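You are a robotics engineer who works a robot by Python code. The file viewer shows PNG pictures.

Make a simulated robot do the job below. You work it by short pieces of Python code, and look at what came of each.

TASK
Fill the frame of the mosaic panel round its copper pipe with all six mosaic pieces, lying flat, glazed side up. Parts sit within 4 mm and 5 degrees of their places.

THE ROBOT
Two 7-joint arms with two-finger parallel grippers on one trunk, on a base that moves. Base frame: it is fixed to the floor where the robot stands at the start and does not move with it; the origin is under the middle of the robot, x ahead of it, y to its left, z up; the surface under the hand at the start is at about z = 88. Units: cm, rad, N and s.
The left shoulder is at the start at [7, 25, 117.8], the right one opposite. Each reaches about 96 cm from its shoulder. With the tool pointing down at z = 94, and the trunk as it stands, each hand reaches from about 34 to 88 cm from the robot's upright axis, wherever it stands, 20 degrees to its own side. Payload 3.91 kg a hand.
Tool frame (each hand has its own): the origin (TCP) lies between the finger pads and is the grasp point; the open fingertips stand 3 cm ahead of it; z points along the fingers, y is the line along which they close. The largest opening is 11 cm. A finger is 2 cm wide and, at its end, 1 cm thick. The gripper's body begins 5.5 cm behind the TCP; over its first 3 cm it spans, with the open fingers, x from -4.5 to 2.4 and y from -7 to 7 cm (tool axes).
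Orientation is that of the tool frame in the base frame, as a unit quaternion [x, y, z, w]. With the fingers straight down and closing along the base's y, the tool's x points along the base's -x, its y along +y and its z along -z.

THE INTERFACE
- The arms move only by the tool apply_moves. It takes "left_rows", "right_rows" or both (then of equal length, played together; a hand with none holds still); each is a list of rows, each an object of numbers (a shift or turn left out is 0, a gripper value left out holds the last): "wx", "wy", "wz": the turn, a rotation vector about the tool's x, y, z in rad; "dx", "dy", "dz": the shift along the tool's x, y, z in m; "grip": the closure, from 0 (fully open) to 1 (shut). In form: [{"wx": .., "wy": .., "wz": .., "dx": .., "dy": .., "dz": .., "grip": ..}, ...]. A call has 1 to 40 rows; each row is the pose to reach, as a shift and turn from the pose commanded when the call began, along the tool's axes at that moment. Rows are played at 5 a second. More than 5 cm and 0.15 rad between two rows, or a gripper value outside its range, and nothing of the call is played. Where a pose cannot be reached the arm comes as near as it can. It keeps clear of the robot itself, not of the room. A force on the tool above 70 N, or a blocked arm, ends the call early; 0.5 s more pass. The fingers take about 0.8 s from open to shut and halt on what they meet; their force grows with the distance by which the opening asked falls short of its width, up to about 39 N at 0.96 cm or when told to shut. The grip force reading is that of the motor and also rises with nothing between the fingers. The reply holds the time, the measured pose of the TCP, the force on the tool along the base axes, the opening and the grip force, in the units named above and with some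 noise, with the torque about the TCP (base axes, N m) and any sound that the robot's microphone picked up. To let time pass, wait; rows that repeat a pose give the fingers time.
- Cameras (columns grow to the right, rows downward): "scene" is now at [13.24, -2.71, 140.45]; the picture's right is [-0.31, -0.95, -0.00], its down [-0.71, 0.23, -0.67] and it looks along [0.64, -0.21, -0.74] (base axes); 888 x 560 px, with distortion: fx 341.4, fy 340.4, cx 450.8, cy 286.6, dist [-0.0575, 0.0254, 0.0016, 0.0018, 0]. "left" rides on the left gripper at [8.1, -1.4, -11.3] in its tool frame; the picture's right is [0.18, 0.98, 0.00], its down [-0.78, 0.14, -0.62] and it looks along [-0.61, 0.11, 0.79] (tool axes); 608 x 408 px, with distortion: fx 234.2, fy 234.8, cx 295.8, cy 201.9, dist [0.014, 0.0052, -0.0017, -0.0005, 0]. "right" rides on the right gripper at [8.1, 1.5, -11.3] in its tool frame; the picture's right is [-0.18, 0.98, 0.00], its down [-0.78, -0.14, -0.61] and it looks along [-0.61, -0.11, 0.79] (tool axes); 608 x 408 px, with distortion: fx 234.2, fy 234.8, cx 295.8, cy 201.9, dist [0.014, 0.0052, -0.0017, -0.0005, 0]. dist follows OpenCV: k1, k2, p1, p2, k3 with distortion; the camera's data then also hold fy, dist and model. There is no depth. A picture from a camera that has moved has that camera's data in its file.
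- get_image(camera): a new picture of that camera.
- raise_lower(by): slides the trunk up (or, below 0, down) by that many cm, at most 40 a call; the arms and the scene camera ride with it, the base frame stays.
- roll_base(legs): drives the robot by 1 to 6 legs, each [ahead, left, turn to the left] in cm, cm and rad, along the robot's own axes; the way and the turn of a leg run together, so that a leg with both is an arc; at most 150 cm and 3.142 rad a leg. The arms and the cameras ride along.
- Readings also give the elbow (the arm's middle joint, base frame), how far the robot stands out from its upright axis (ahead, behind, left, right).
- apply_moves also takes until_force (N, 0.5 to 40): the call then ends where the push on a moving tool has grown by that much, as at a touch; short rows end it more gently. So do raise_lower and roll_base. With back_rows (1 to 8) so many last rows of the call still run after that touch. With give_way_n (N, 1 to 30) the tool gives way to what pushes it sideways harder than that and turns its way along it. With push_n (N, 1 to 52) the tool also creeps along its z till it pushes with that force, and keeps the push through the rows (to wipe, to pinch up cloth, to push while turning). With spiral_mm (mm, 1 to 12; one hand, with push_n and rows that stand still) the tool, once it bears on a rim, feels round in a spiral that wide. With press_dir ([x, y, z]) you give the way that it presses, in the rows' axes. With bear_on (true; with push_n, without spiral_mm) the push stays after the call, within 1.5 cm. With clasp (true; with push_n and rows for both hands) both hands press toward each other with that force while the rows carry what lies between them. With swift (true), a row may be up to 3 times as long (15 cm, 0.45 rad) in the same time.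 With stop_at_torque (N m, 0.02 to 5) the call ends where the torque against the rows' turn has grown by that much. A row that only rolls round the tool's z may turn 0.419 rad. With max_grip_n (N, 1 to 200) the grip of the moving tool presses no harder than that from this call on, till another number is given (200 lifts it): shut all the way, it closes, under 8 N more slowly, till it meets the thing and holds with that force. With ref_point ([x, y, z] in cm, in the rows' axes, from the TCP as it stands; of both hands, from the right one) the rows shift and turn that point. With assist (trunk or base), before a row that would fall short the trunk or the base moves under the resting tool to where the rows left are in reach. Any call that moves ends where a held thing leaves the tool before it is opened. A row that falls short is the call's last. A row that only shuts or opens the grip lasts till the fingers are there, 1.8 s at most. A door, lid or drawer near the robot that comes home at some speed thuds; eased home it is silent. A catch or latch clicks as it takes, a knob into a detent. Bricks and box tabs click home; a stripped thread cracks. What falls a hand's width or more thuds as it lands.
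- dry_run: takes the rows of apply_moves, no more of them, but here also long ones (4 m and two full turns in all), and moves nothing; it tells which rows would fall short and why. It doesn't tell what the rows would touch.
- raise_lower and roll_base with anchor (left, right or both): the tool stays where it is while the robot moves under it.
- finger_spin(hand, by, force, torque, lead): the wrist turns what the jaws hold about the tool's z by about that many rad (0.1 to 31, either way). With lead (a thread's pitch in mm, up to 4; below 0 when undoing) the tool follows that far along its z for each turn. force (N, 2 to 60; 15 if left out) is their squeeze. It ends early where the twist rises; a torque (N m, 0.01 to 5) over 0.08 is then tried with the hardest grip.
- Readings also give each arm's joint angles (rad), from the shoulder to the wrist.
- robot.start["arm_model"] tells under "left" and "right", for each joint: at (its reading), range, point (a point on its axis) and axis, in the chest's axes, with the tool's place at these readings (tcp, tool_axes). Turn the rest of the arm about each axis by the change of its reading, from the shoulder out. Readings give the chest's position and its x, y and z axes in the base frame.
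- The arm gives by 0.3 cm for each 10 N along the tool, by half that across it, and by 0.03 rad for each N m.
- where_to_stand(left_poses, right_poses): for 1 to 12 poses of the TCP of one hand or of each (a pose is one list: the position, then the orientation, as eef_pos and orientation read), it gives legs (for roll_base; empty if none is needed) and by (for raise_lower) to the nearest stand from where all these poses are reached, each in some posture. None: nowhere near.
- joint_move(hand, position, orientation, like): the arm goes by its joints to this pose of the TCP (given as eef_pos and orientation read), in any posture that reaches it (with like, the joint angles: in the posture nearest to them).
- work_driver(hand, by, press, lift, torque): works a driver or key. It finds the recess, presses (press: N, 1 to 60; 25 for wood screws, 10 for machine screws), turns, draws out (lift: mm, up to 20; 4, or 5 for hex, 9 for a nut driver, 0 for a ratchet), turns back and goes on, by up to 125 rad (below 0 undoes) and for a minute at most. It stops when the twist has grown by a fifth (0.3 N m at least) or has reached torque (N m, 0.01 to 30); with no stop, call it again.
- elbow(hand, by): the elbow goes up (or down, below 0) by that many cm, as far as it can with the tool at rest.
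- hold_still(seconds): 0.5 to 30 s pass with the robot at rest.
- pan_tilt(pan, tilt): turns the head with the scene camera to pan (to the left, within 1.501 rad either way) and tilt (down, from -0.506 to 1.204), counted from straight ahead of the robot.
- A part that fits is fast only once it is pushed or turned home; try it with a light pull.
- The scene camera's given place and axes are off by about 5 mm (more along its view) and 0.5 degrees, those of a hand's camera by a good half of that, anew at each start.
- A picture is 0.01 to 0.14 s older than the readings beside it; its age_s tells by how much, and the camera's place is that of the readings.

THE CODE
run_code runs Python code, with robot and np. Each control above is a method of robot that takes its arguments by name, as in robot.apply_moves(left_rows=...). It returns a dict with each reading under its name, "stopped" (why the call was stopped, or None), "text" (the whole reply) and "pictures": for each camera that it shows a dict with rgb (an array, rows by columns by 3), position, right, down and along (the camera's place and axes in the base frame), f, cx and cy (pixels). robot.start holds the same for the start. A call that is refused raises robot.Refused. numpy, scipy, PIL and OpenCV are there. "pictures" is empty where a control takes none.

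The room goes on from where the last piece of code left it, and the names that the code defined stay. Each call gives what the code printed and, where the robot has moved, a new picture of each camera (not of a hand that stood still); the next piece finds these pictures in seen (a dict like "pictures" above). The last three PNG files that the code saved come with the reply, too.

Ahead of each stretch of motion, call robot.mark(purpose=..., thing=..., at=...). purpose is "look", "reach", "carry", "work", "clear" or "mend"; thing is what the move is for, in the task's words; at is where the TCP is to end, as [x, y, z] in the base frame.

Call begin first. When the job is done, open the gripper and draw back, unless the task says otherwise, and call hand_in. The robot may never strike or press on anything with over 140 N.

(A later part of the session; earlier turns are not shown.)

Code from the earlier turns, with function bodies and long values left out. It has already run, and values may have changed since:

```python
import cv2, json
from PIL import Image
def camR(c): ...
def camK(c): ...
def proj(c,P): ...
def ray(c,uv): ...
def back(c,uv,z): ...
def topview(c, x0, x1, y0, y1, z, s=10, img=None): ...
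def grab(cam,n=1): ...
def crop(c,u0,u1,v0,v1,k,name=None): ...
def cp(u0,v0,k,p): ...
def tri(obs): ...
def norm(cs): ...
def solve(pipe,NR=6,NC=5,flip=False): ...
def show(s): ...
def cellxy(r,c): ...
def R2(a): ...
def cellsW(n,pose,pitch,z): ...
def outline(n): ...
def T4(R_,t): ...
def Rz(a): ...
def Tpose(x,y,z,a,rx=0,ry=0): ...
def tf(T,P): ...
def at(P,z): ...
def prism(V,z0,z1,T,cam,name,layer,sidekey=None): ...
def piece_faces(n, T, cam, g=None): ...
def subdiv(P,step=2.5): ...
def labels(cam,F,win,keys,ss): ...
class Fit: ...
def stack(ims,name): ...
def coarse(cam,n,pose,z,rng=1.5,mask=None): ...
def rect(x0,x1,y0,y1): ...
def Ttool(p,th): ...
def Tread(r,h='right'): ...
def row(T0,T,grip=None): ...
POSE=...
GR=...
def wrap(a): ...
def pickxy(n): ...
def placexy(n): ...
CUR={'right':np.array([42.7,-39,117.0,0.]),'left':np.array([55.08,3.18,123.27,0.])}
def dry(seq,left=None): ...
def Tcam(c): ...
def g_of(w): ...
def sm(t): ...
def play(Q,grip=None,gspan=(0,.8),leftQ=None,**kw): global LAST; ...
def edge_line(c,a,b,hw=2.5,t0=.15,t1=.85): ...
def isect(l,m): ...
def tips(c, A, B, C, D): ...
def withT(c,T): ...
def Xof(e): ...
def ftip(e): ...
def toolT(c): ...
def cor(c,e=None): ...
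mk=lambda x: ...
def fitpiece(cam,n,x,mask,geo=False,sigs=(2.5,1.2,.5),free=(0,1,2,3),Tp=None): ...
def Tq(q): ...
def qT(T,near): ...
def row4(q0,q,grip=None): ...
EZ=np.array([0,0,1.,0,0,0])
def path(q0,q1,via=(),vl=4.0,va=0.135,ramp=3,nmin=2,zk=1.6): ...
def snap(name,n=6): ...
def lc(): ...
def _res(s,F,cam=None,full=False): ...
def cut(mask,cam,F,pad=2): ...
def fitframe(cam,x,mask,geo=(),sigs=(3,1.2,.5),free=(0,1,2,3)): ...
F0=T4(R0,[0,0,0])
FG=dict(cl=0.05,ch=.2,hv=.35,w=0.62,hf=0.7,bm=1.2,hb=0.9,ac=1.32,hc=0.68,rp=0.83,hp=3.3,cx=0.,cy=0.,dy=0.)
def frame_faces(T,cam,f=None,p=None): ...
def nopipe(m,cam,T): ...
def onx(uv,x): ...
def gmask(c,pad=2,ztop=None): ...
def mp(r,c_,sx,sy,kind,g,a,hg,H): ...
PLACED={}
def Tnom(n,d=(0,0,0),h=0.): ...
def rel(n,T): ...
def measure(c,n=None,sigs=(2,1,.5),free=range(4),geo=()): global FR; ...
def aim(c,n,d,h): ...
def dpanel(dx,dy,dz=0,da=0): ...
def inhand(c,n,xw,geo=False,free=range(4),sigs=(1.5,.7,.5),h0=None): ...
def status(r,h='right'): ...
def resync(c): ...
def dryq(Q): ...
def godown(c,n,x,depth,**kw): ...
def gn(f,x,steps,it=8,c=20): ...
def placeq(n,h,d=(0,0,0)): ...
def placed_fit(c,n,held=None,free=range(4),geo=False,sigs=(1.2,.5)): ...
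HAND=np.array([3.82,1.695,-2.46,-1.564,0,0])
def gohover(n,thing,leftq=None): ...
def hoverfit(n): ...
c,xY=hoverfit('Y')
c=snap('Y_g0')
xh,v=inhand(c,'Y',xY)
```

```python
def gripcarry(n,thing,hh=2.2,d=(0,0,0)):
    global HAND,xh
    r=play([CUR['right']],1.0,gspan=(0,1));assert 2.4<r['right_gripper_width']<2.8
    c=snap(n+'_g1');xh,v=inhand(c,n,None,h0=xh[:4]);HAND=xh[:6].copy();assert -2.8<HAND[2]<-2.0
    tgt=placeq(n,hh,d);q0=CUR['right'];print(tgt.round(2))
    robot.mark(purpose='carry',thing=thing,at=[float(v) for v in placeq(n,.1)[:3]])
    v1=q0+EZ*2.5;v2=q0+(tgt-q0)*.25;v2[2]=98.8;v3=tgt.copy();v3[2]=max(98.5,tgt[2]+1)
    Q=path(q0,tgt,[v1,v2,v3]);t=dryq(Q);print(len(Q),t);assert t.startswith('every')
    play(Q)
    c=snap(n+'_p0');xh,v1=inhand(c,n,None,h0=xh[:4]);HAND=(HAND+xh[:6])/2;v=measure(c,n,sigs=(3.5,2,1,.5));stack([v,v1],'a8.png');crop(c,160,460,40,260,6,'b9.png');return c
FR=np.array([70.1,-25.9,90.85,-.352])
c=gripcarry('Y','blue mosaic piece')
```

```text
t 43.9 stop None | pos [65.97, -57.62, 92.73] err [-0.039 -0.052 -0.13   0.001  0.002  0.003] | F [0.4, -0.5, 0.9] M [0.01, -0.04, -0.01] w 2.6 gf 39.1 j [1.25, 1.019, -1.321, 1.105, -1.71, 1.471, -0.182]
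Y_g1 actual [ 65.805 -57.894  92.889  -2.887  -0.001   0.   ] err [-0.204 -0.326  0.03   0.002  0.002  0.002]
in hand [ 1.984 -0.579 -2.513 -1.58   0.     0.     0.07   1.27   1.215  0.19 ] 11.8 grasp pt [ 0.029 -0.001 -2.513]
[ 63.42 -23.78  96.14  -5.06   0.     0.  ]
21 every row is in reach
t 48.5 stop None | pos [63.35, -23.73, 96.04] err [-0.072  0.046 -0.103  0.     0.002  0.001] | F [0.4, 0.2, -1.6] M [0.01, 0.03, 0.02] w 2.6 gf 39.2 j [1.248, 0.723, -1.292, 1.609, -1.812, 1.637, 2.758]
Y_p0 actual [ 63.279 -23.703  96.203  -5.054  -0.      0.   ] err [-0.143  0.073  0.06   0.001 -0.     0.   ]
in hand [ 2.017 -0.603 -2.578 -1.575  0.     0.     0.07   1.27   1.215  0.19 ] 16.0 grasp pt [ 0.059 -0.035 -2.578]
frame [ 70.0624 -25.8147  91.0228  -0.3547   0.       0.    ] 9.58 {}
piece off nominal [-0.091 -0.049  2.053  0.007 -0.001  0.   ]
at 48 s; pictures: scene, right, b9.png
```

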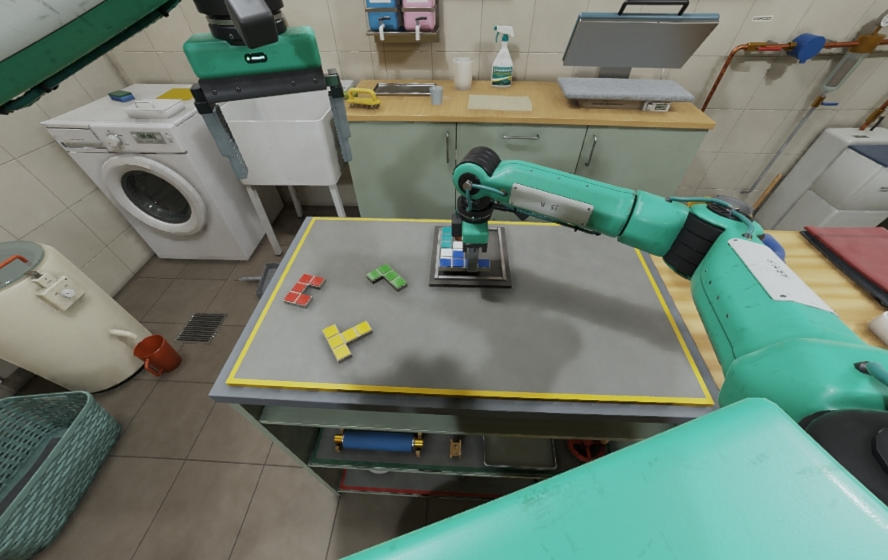

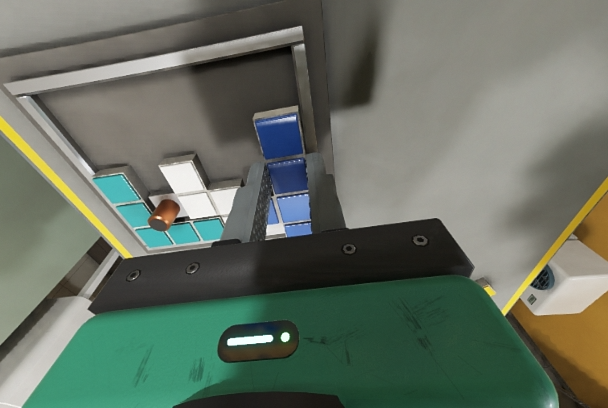

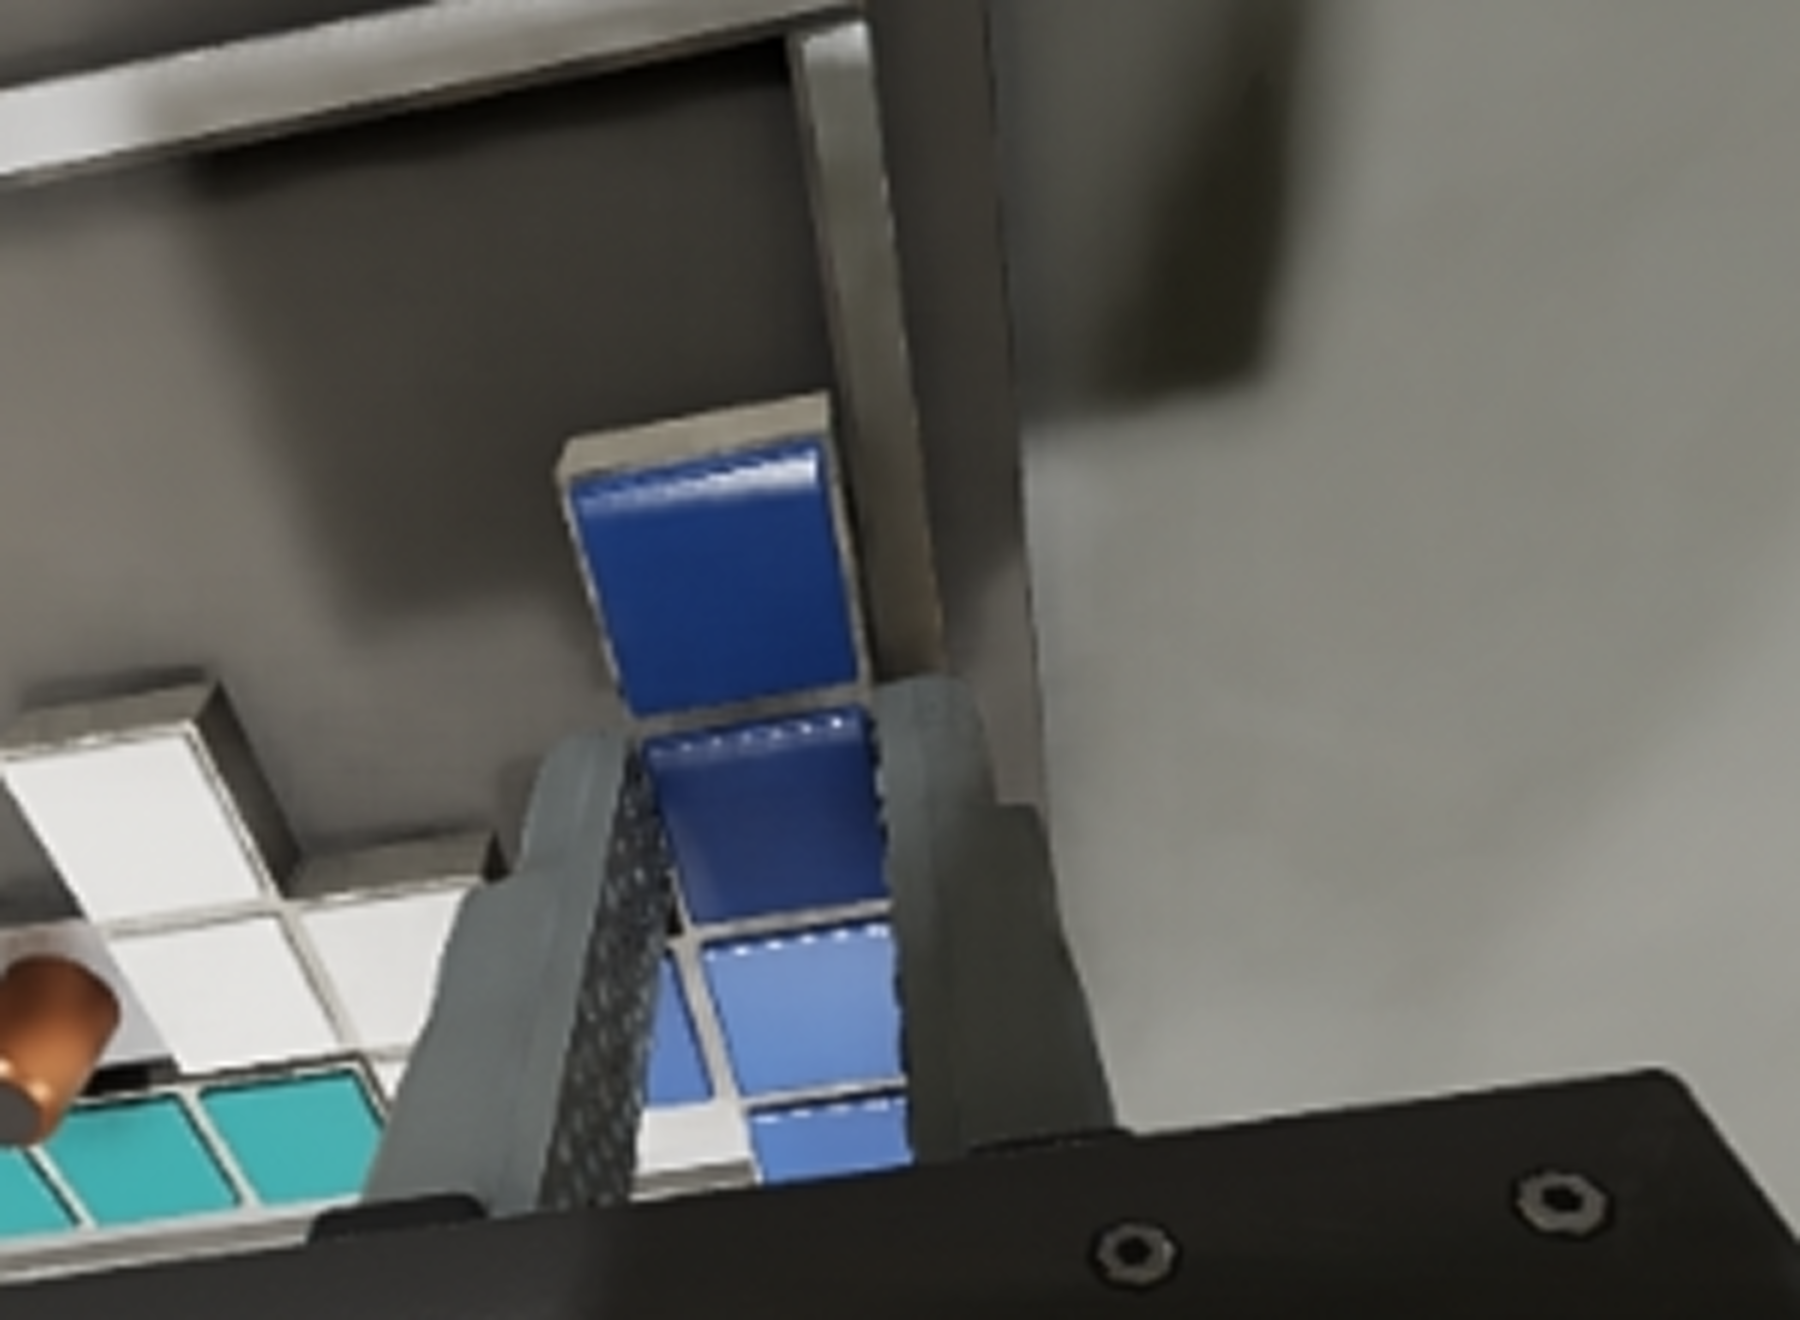

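```python
x,_=placed_fit(c,'W','Y');x,_=placed_fit(c,'V','Y')
v=measure(c,'Y',sigs=(.5,),free=range(6));x,_=placed_fit(c,'W','Y');x,_=placed_fit(c,'V','Y')
```

```text
W placed off nominal [-0.158 -0.178  0.193  0.008  0.    -0.   ]  7.9
V placed off nominal [-0.749 -0.473  0.797 -0.003  0.    -0.   ]  21.0
frame [ 70.0903 -25.8444  91.2737  -0.354   -0.0022   0.0318] 10.13 {}
piece off nominal [-0.199 -0.032  1.596  0.006  0.001 -0.032]
W placed off nominal [-0.284 -0.255  0.073  0.011  0.    -0.   ]  10.2
V placed off nominal [-1.235 -0.678  1.152 -0.006  0.    -0.   ]  19.8
at 48 s; pictures: none, as the robot has not moved
```

View /workdir/runs/start0/a8.png

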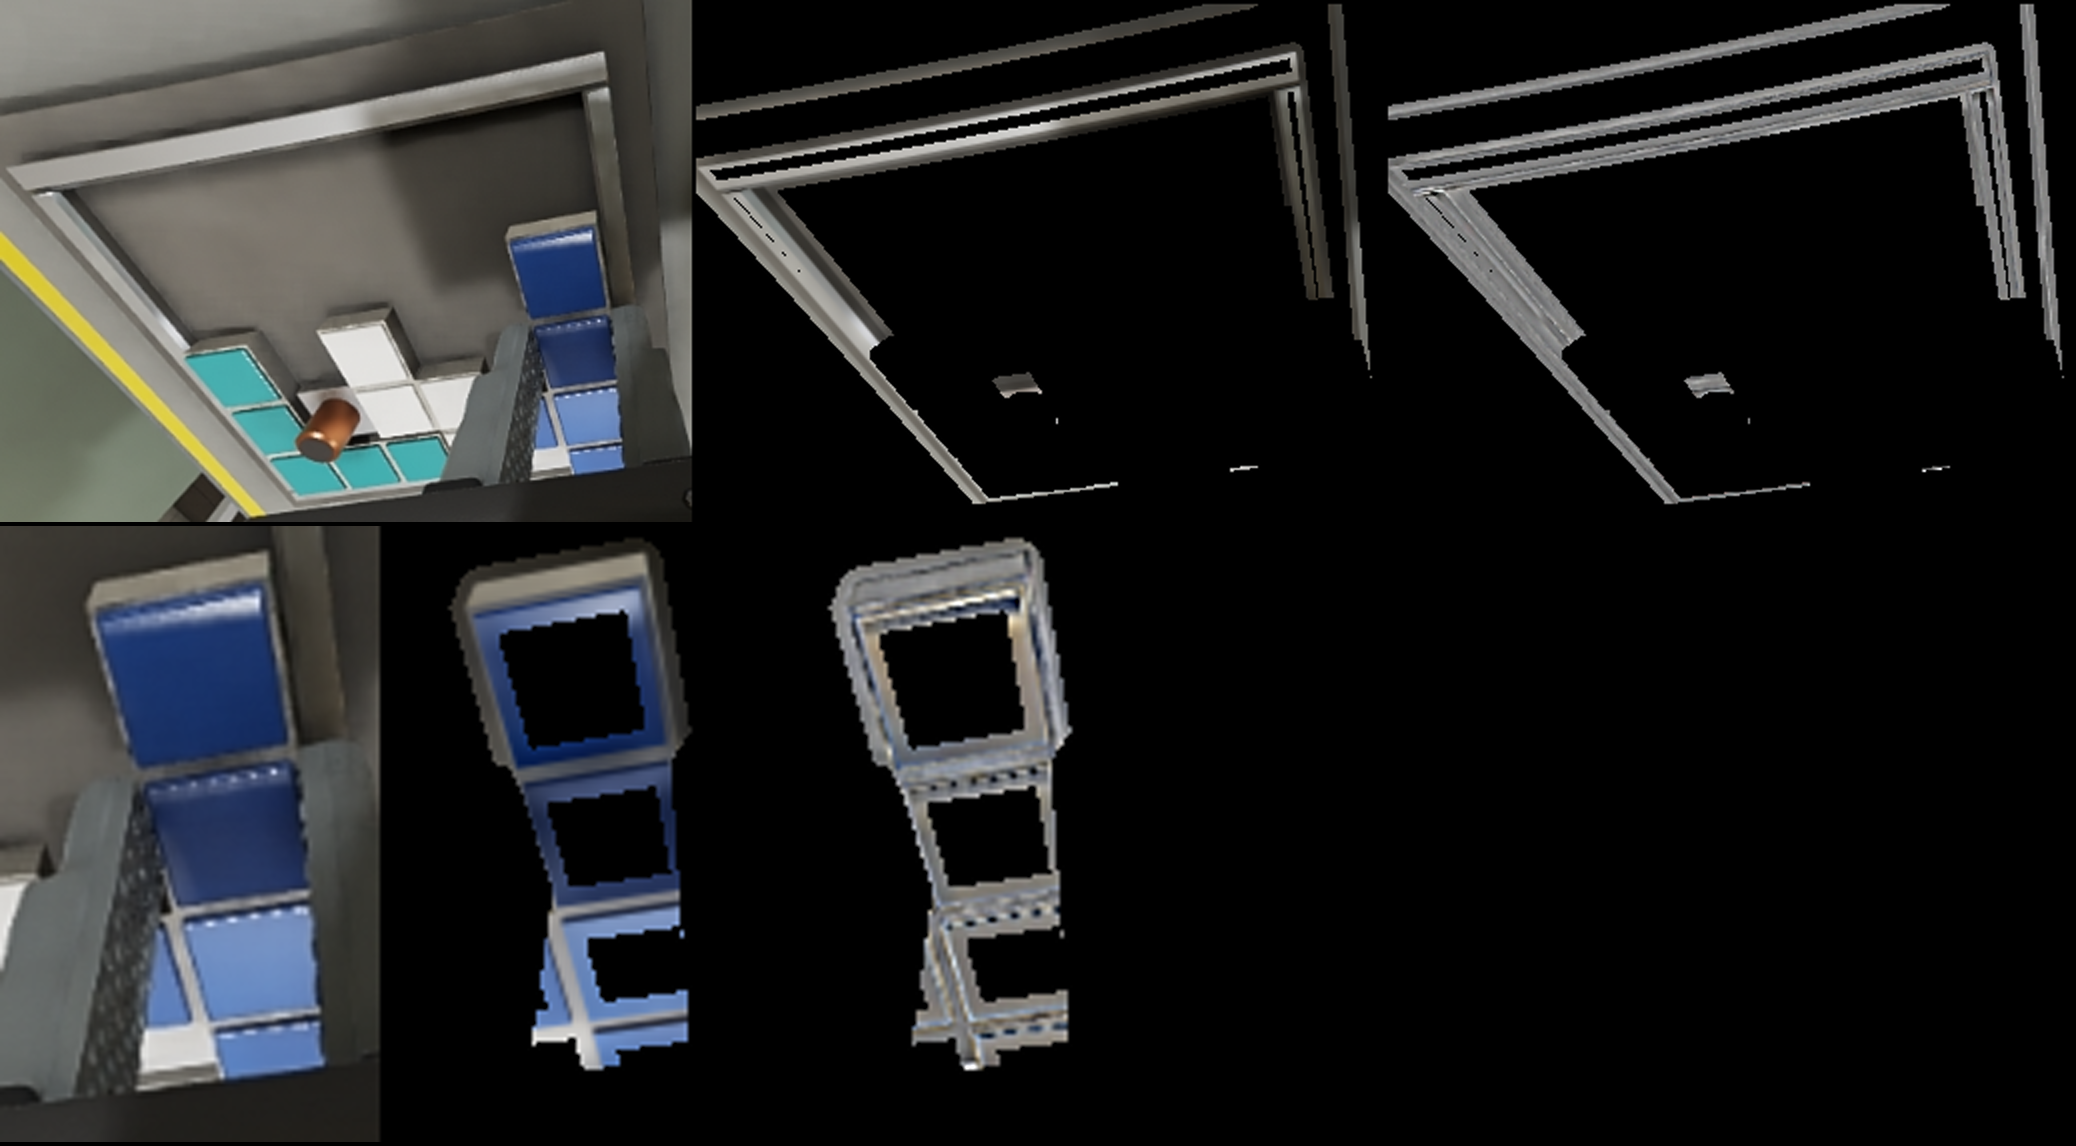

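```python
def overlay(c,x6,held=None,win=(0,360,10,270),k=5,name='o.png'):
    cc=cor(c);Tf=Tpose(*x6);im=crop(c,*win,k).copy()
    def dr(P,col):
        uv=(proj(cc,subdiv(P))-[win[0],win[2]]+.5)*k-.5;cv2.polylines(im,[np.round(uv*16).astype(np.int32)],True,col,1,cv2.LINE_AA,4)
    for f in frame_faces(Tf,cc):
        if f[1][:2] in('Ft','Ct','Bt','Pt'):dr(f[2],(255,0,0))
    for n,T in PLACED.items():
        for f in piece_faces(n,Tf@T,cc):
            if f[0]==13:dr(f[2],(255,0,255))
    if held:
        for f in piece_faces(held,cc['Tt']@F0@Tpose(*HAND),cc):
            if f[0] in(10,13):dr(f[2],(0,255,0))
    Image.fromarray(im).save(name)
FR=np.array([70.0624,-25.8147,91.0228,-0.3547]);c['FR']=np.r_[FR,0,0]
overlay(c,c['FR'],'Y')
```

```text
at 48 s; pictures: o.png
```

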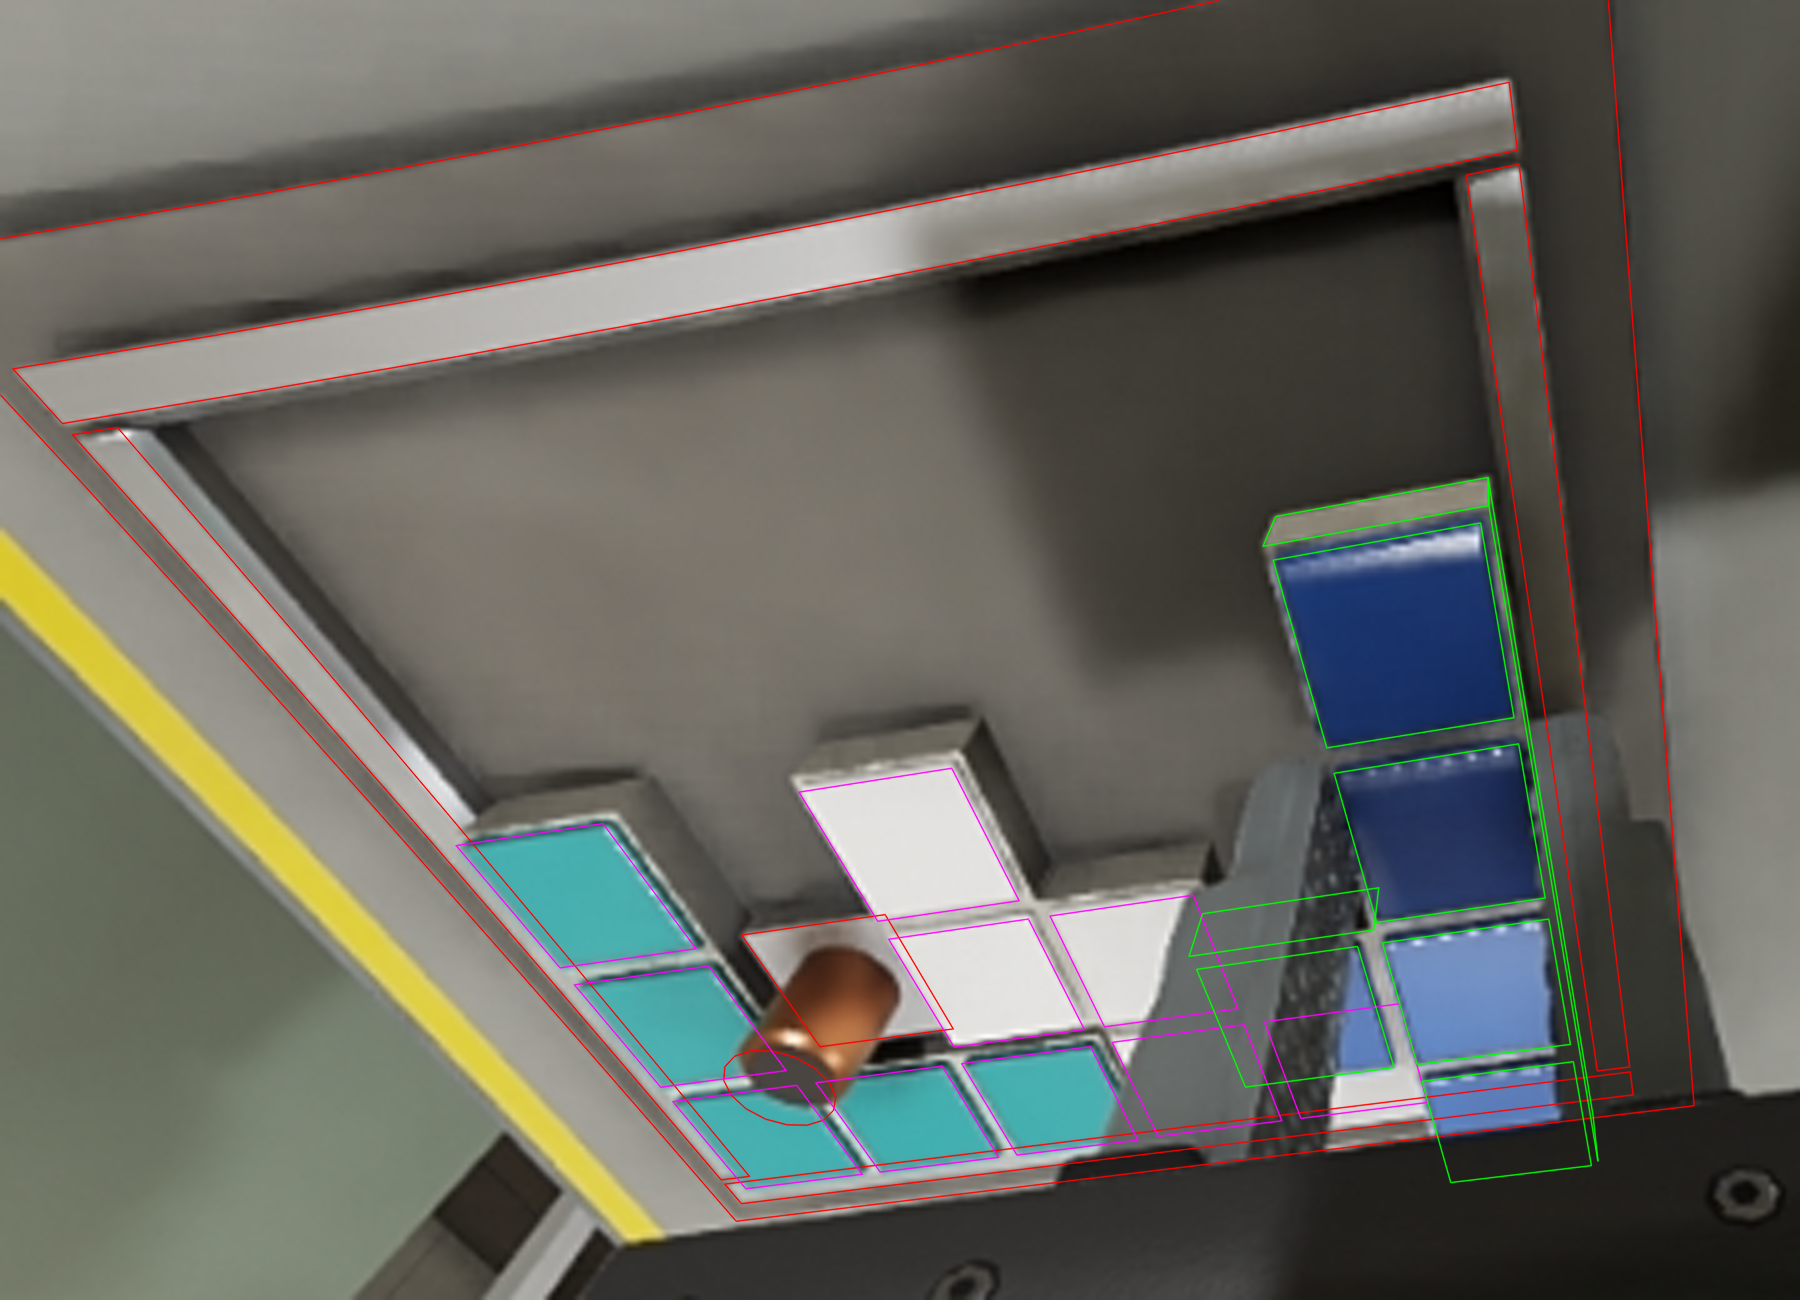

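```python
FG['hp']=3.15
d=dpanel(.04,.06,0,-.005)
r=play([CUR['right']+d-EZ*z for z in(.25,.65,1.0,1.2)],until_force=5)
c=snap('Y_p1');v=measure(c,'Y',sigs=(1.5,.5));overlay(c,c['FR'],'Y')
```

```text
t 49.8 stop None | pos [63.42, -23.65, 94.92] err [-0.06   0.084 -0.023 -0.002  0.002  0.001] | F [-0.3, 0.0, -0.7] M [-0.01, -0.02, -0.02] w 2.6 gf 38.3 j [1.23, 0.719, -1.297, 1.6, -1.824, 1.62, 2.763]
Y_p1 actual [ 63.224 -23.654  94.912  -5.062  -0.      0.001] err [-0.257  0.08  -0.03  -0.002 -0.     0.001]
frame [ 69.9792 -25.8541  91.0053  -0.3548   0.       0.    ] 9.65 {}
piece off nominal [-0.08   0.038  0.78  -0.002 -0.001  0.001]
at 50 s; pictures: scene, right, o.png
```

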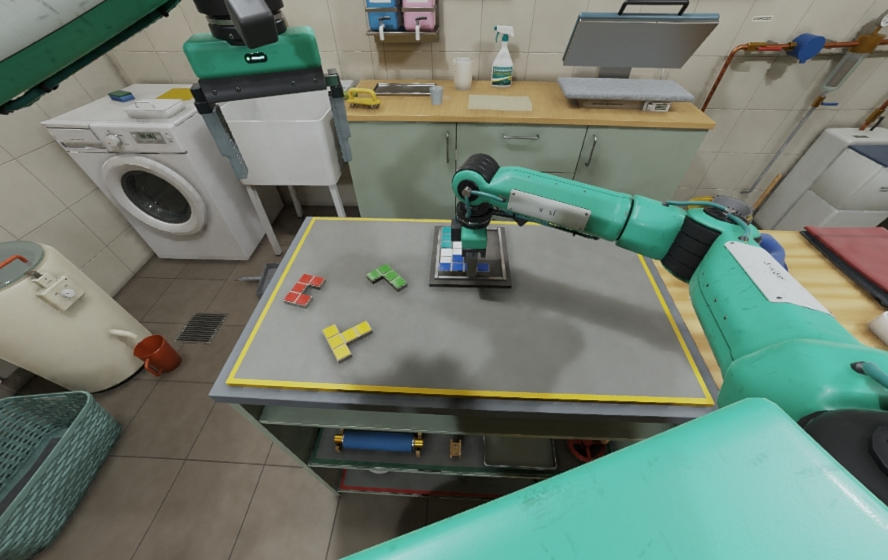

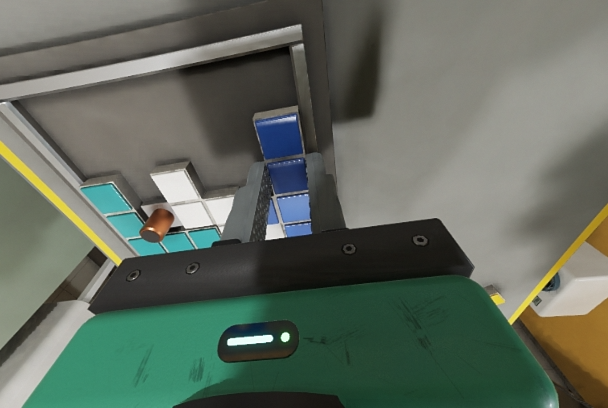

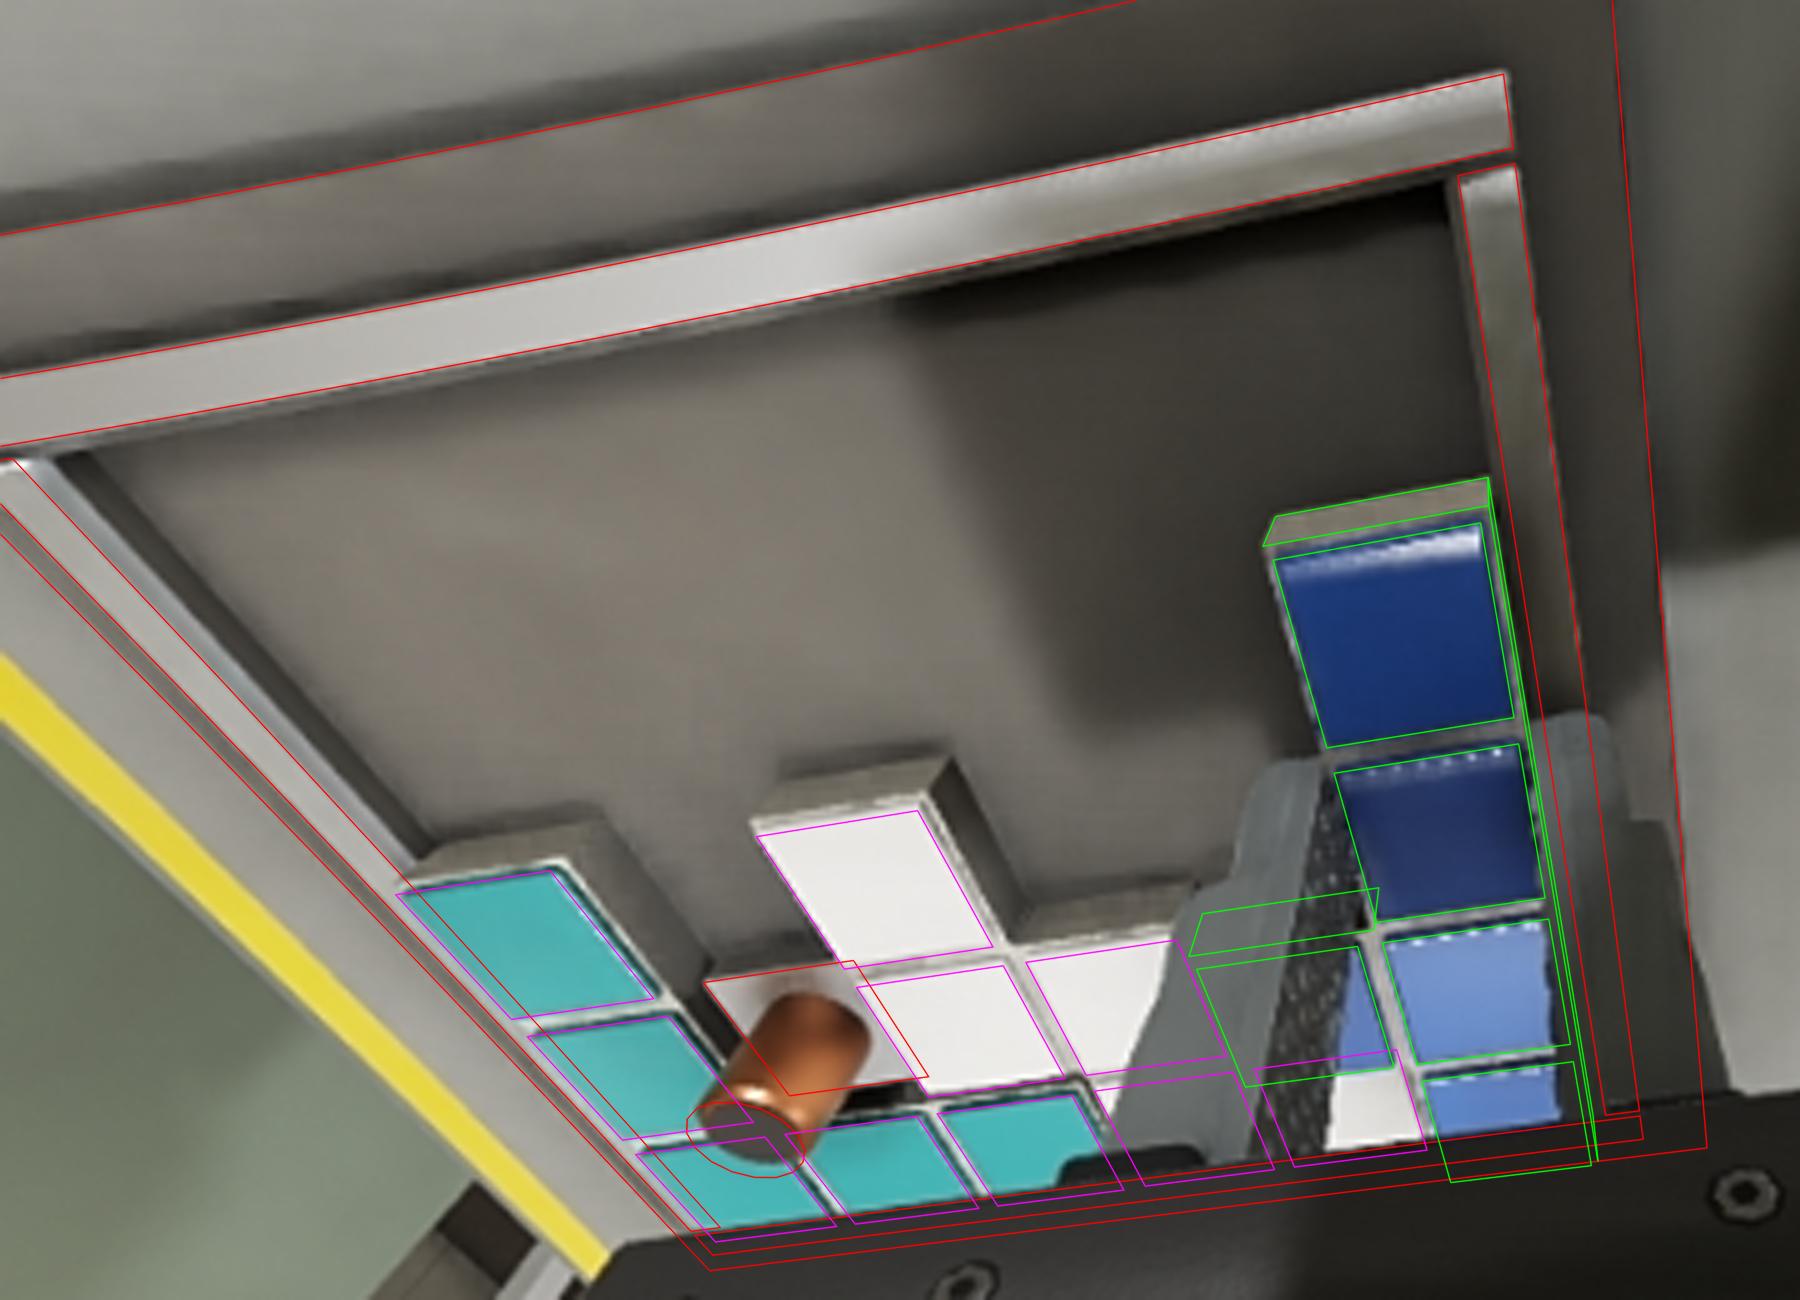

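```python
d=dpanel(.025,0,0,0)
r=play([CUR['right']+d-EZ*z for z in(.2,.45,.62,.7)],until_force=6)
c=snap('Y_p2');v=measure(c,'Y',sigs=(1.5,.5));crop(c,160,460,40,260,6,'b9.png');
```

```text
t 51.1 stop None | pos [63.49, -23.7, 94.21] err [-0.014  0.043 -0.033 -0.002  0.     0.003] | F [0.2, -0.9, -0.7] M [-0.03, 0.02, 0.0] w 2.6 gf 39.0 j [1.223, 0.716, -1.3, 1.595, -1.831, 1.611, 2.758]
Y_p2 actual [ 63.183 -23.589  94.421  -5.061   0.002   0.002] err [-0.321  0.154  0.178 -0.001  0.002  0.002]
frame [ 69.8561 -25.7642  91.0381  -0.3547   0.       0.    ] 9.61 {}
piece off nominal [-0.     0.048  0.258 -0.001  0.001  0.003]
at 51 s; pictures: scene, right, b9.png
```

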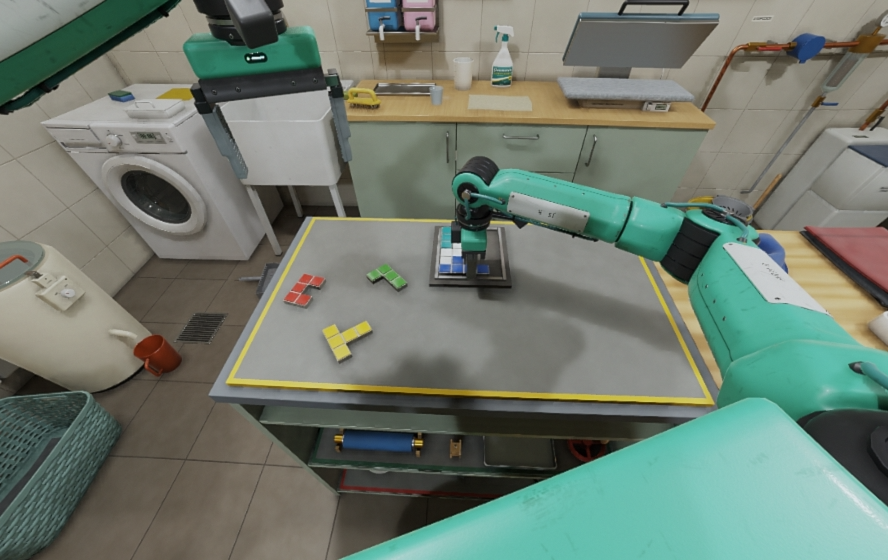

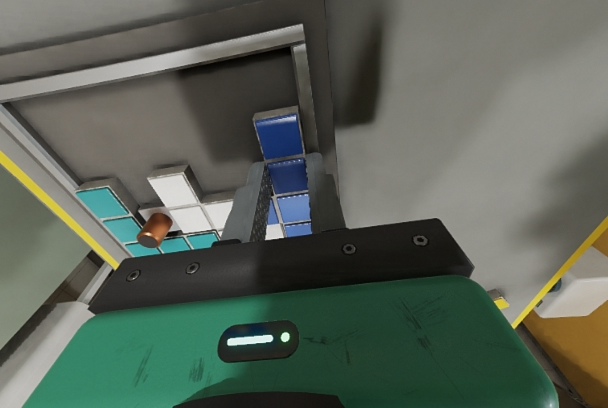

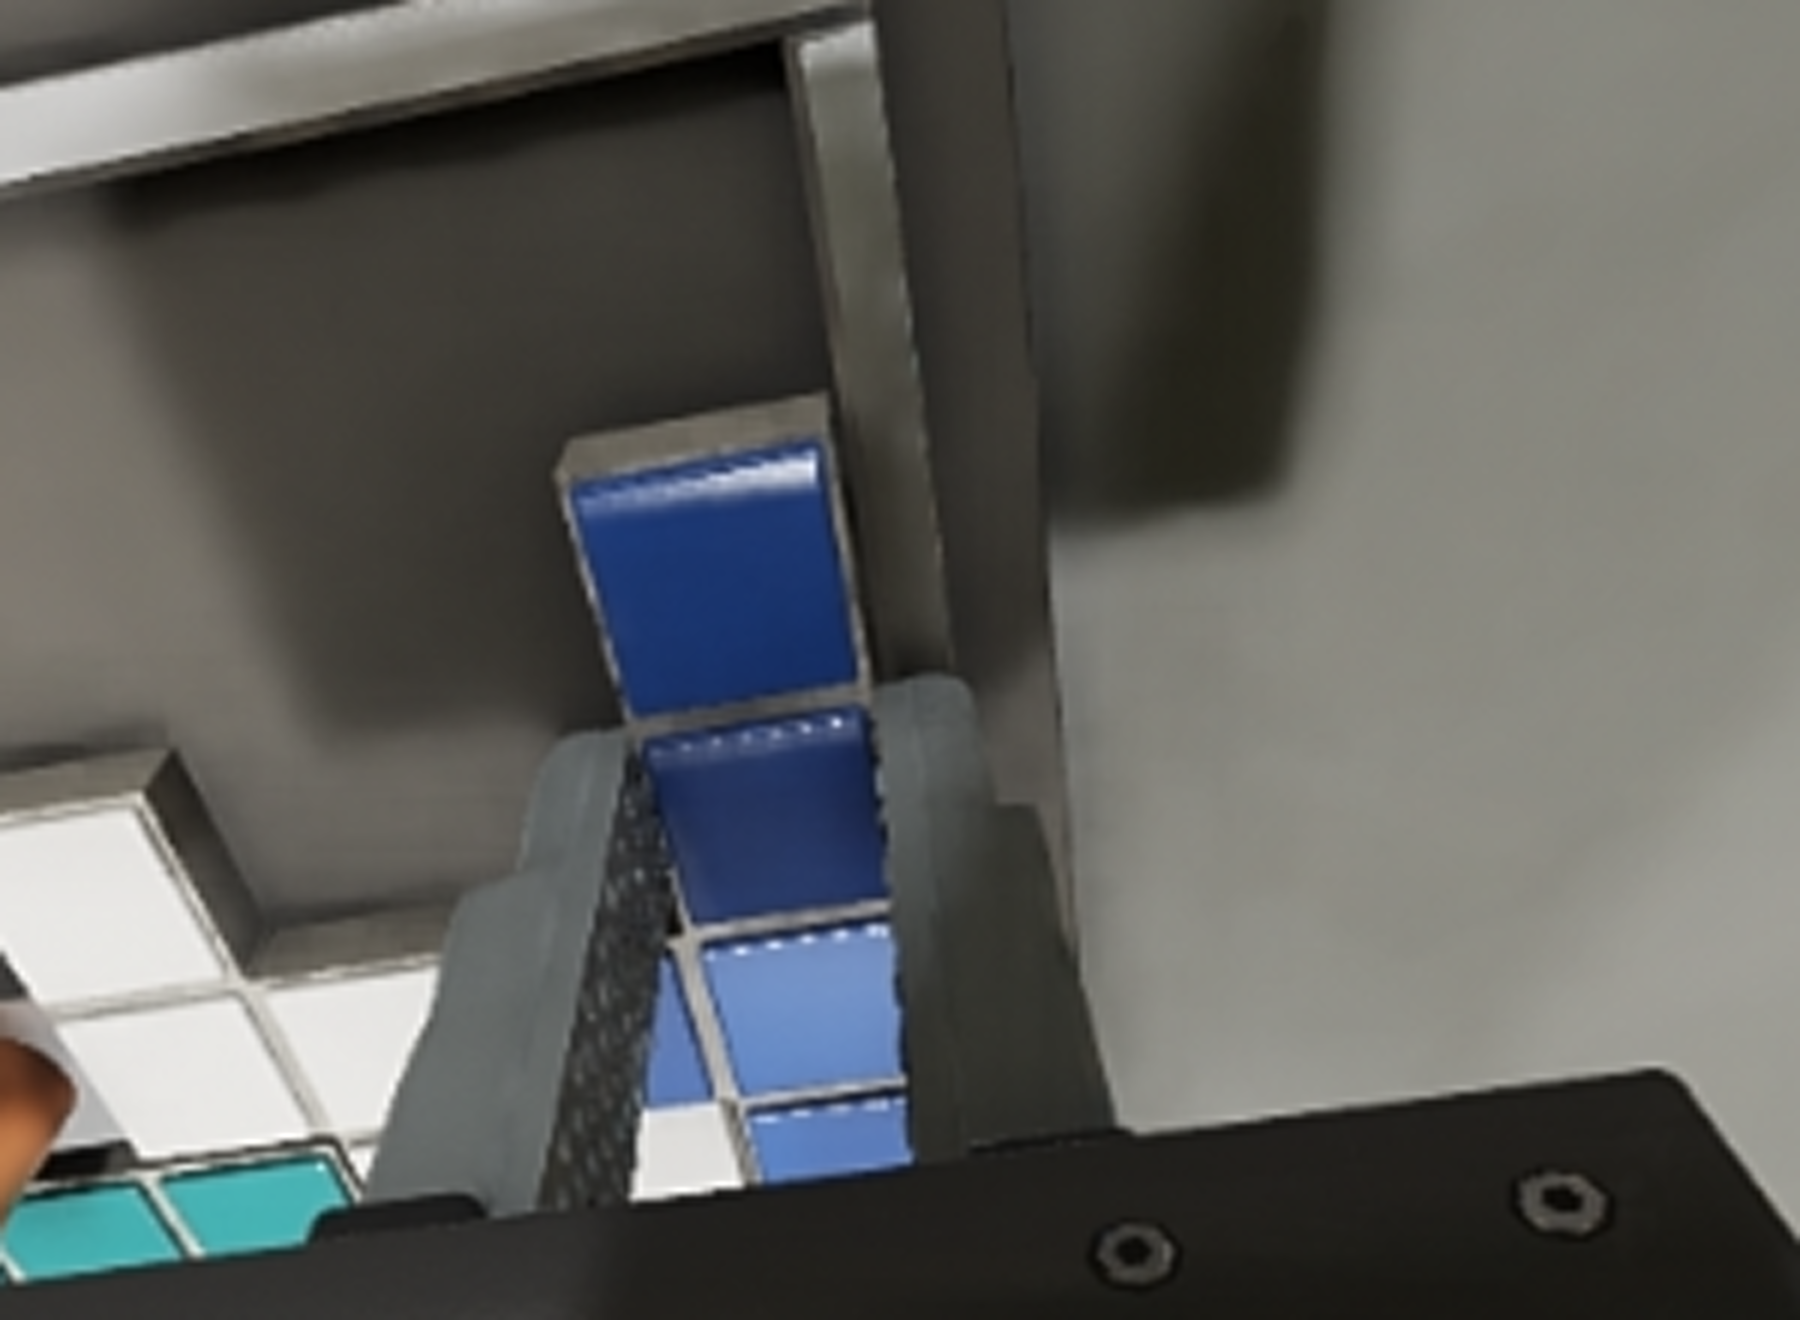

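```python
r=play([CUR['right']+dpanel(-.04,0,-.17)])
c=snap('Y_p3');v=measure(c,'Y',sigs=(1.,.5))
robot.mark(purpose='clear',thing='blue mosaic piece',at=[float(v) for v in (CUR['right']+EZ*5)[:3]])
r=play([CUR['right']],g_of(3.6),gspan=(0,1))
c=snap('Y_p4');PLACED['Y']=Tnom('Y',np.array([-.02,.04,0]));v=measure(c,sigs=(1.,.5));x,v1=placed_fit(c,'Y');overlay(c,c['FR'])
```

```text
t 51.7 stop None | pos [63.43, -23.7, 94.24] err [-0.036  0.029  0.167 -0.002  0.     0.003] | F [-0.5, -0.1, -1.8] M [-0.01, 0.01, 0.0] w 2.6 gf 39.1 j [1.222, 0.717, -1.3, 1.595, -1.833, 1.609, 2.759]
Y_p3 actual [ 63.173 -23.561  94.169  -5.062   0.002   0.002] err [-0.293  0.168  0.097 -0.001  0.002  0.002]
frame [ 69.9013 -25.7269  90.9601  -0.3548   0.       0.    ] 9.87 {}
piece off nominal [-0.049  0.018  0.084 -0.001  0.001  0.003]
t 52.7 stop None | pos [63.46, -23.68, 94.23] err [-0.006  0.049  0.157 -0.002  0.003  0.002] | F [-0.7, -0.3, -0.1] M [-0.03, -0.01, -0.01] w 3.6 gf 0.1 j [1.222, 0.716, -1.3, 1.593, -1.831, 1.609, 2.758]
Y_p4 actual [ 63.205 -23.538  94.155  -5.062   0.003   0.003] err [-0.261  0.191  0.082 -0.001  0.003  0.003]
frame [ 69.9199 -25.7139  90.9521  -0.3552   0.       0.    ] 10.2 {}
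Y placed off nominal [-0.027  0.034 -0.134 -0.     0.    -0.   ]  16.8
at 53 s; pictures: scene, right, o.png
```

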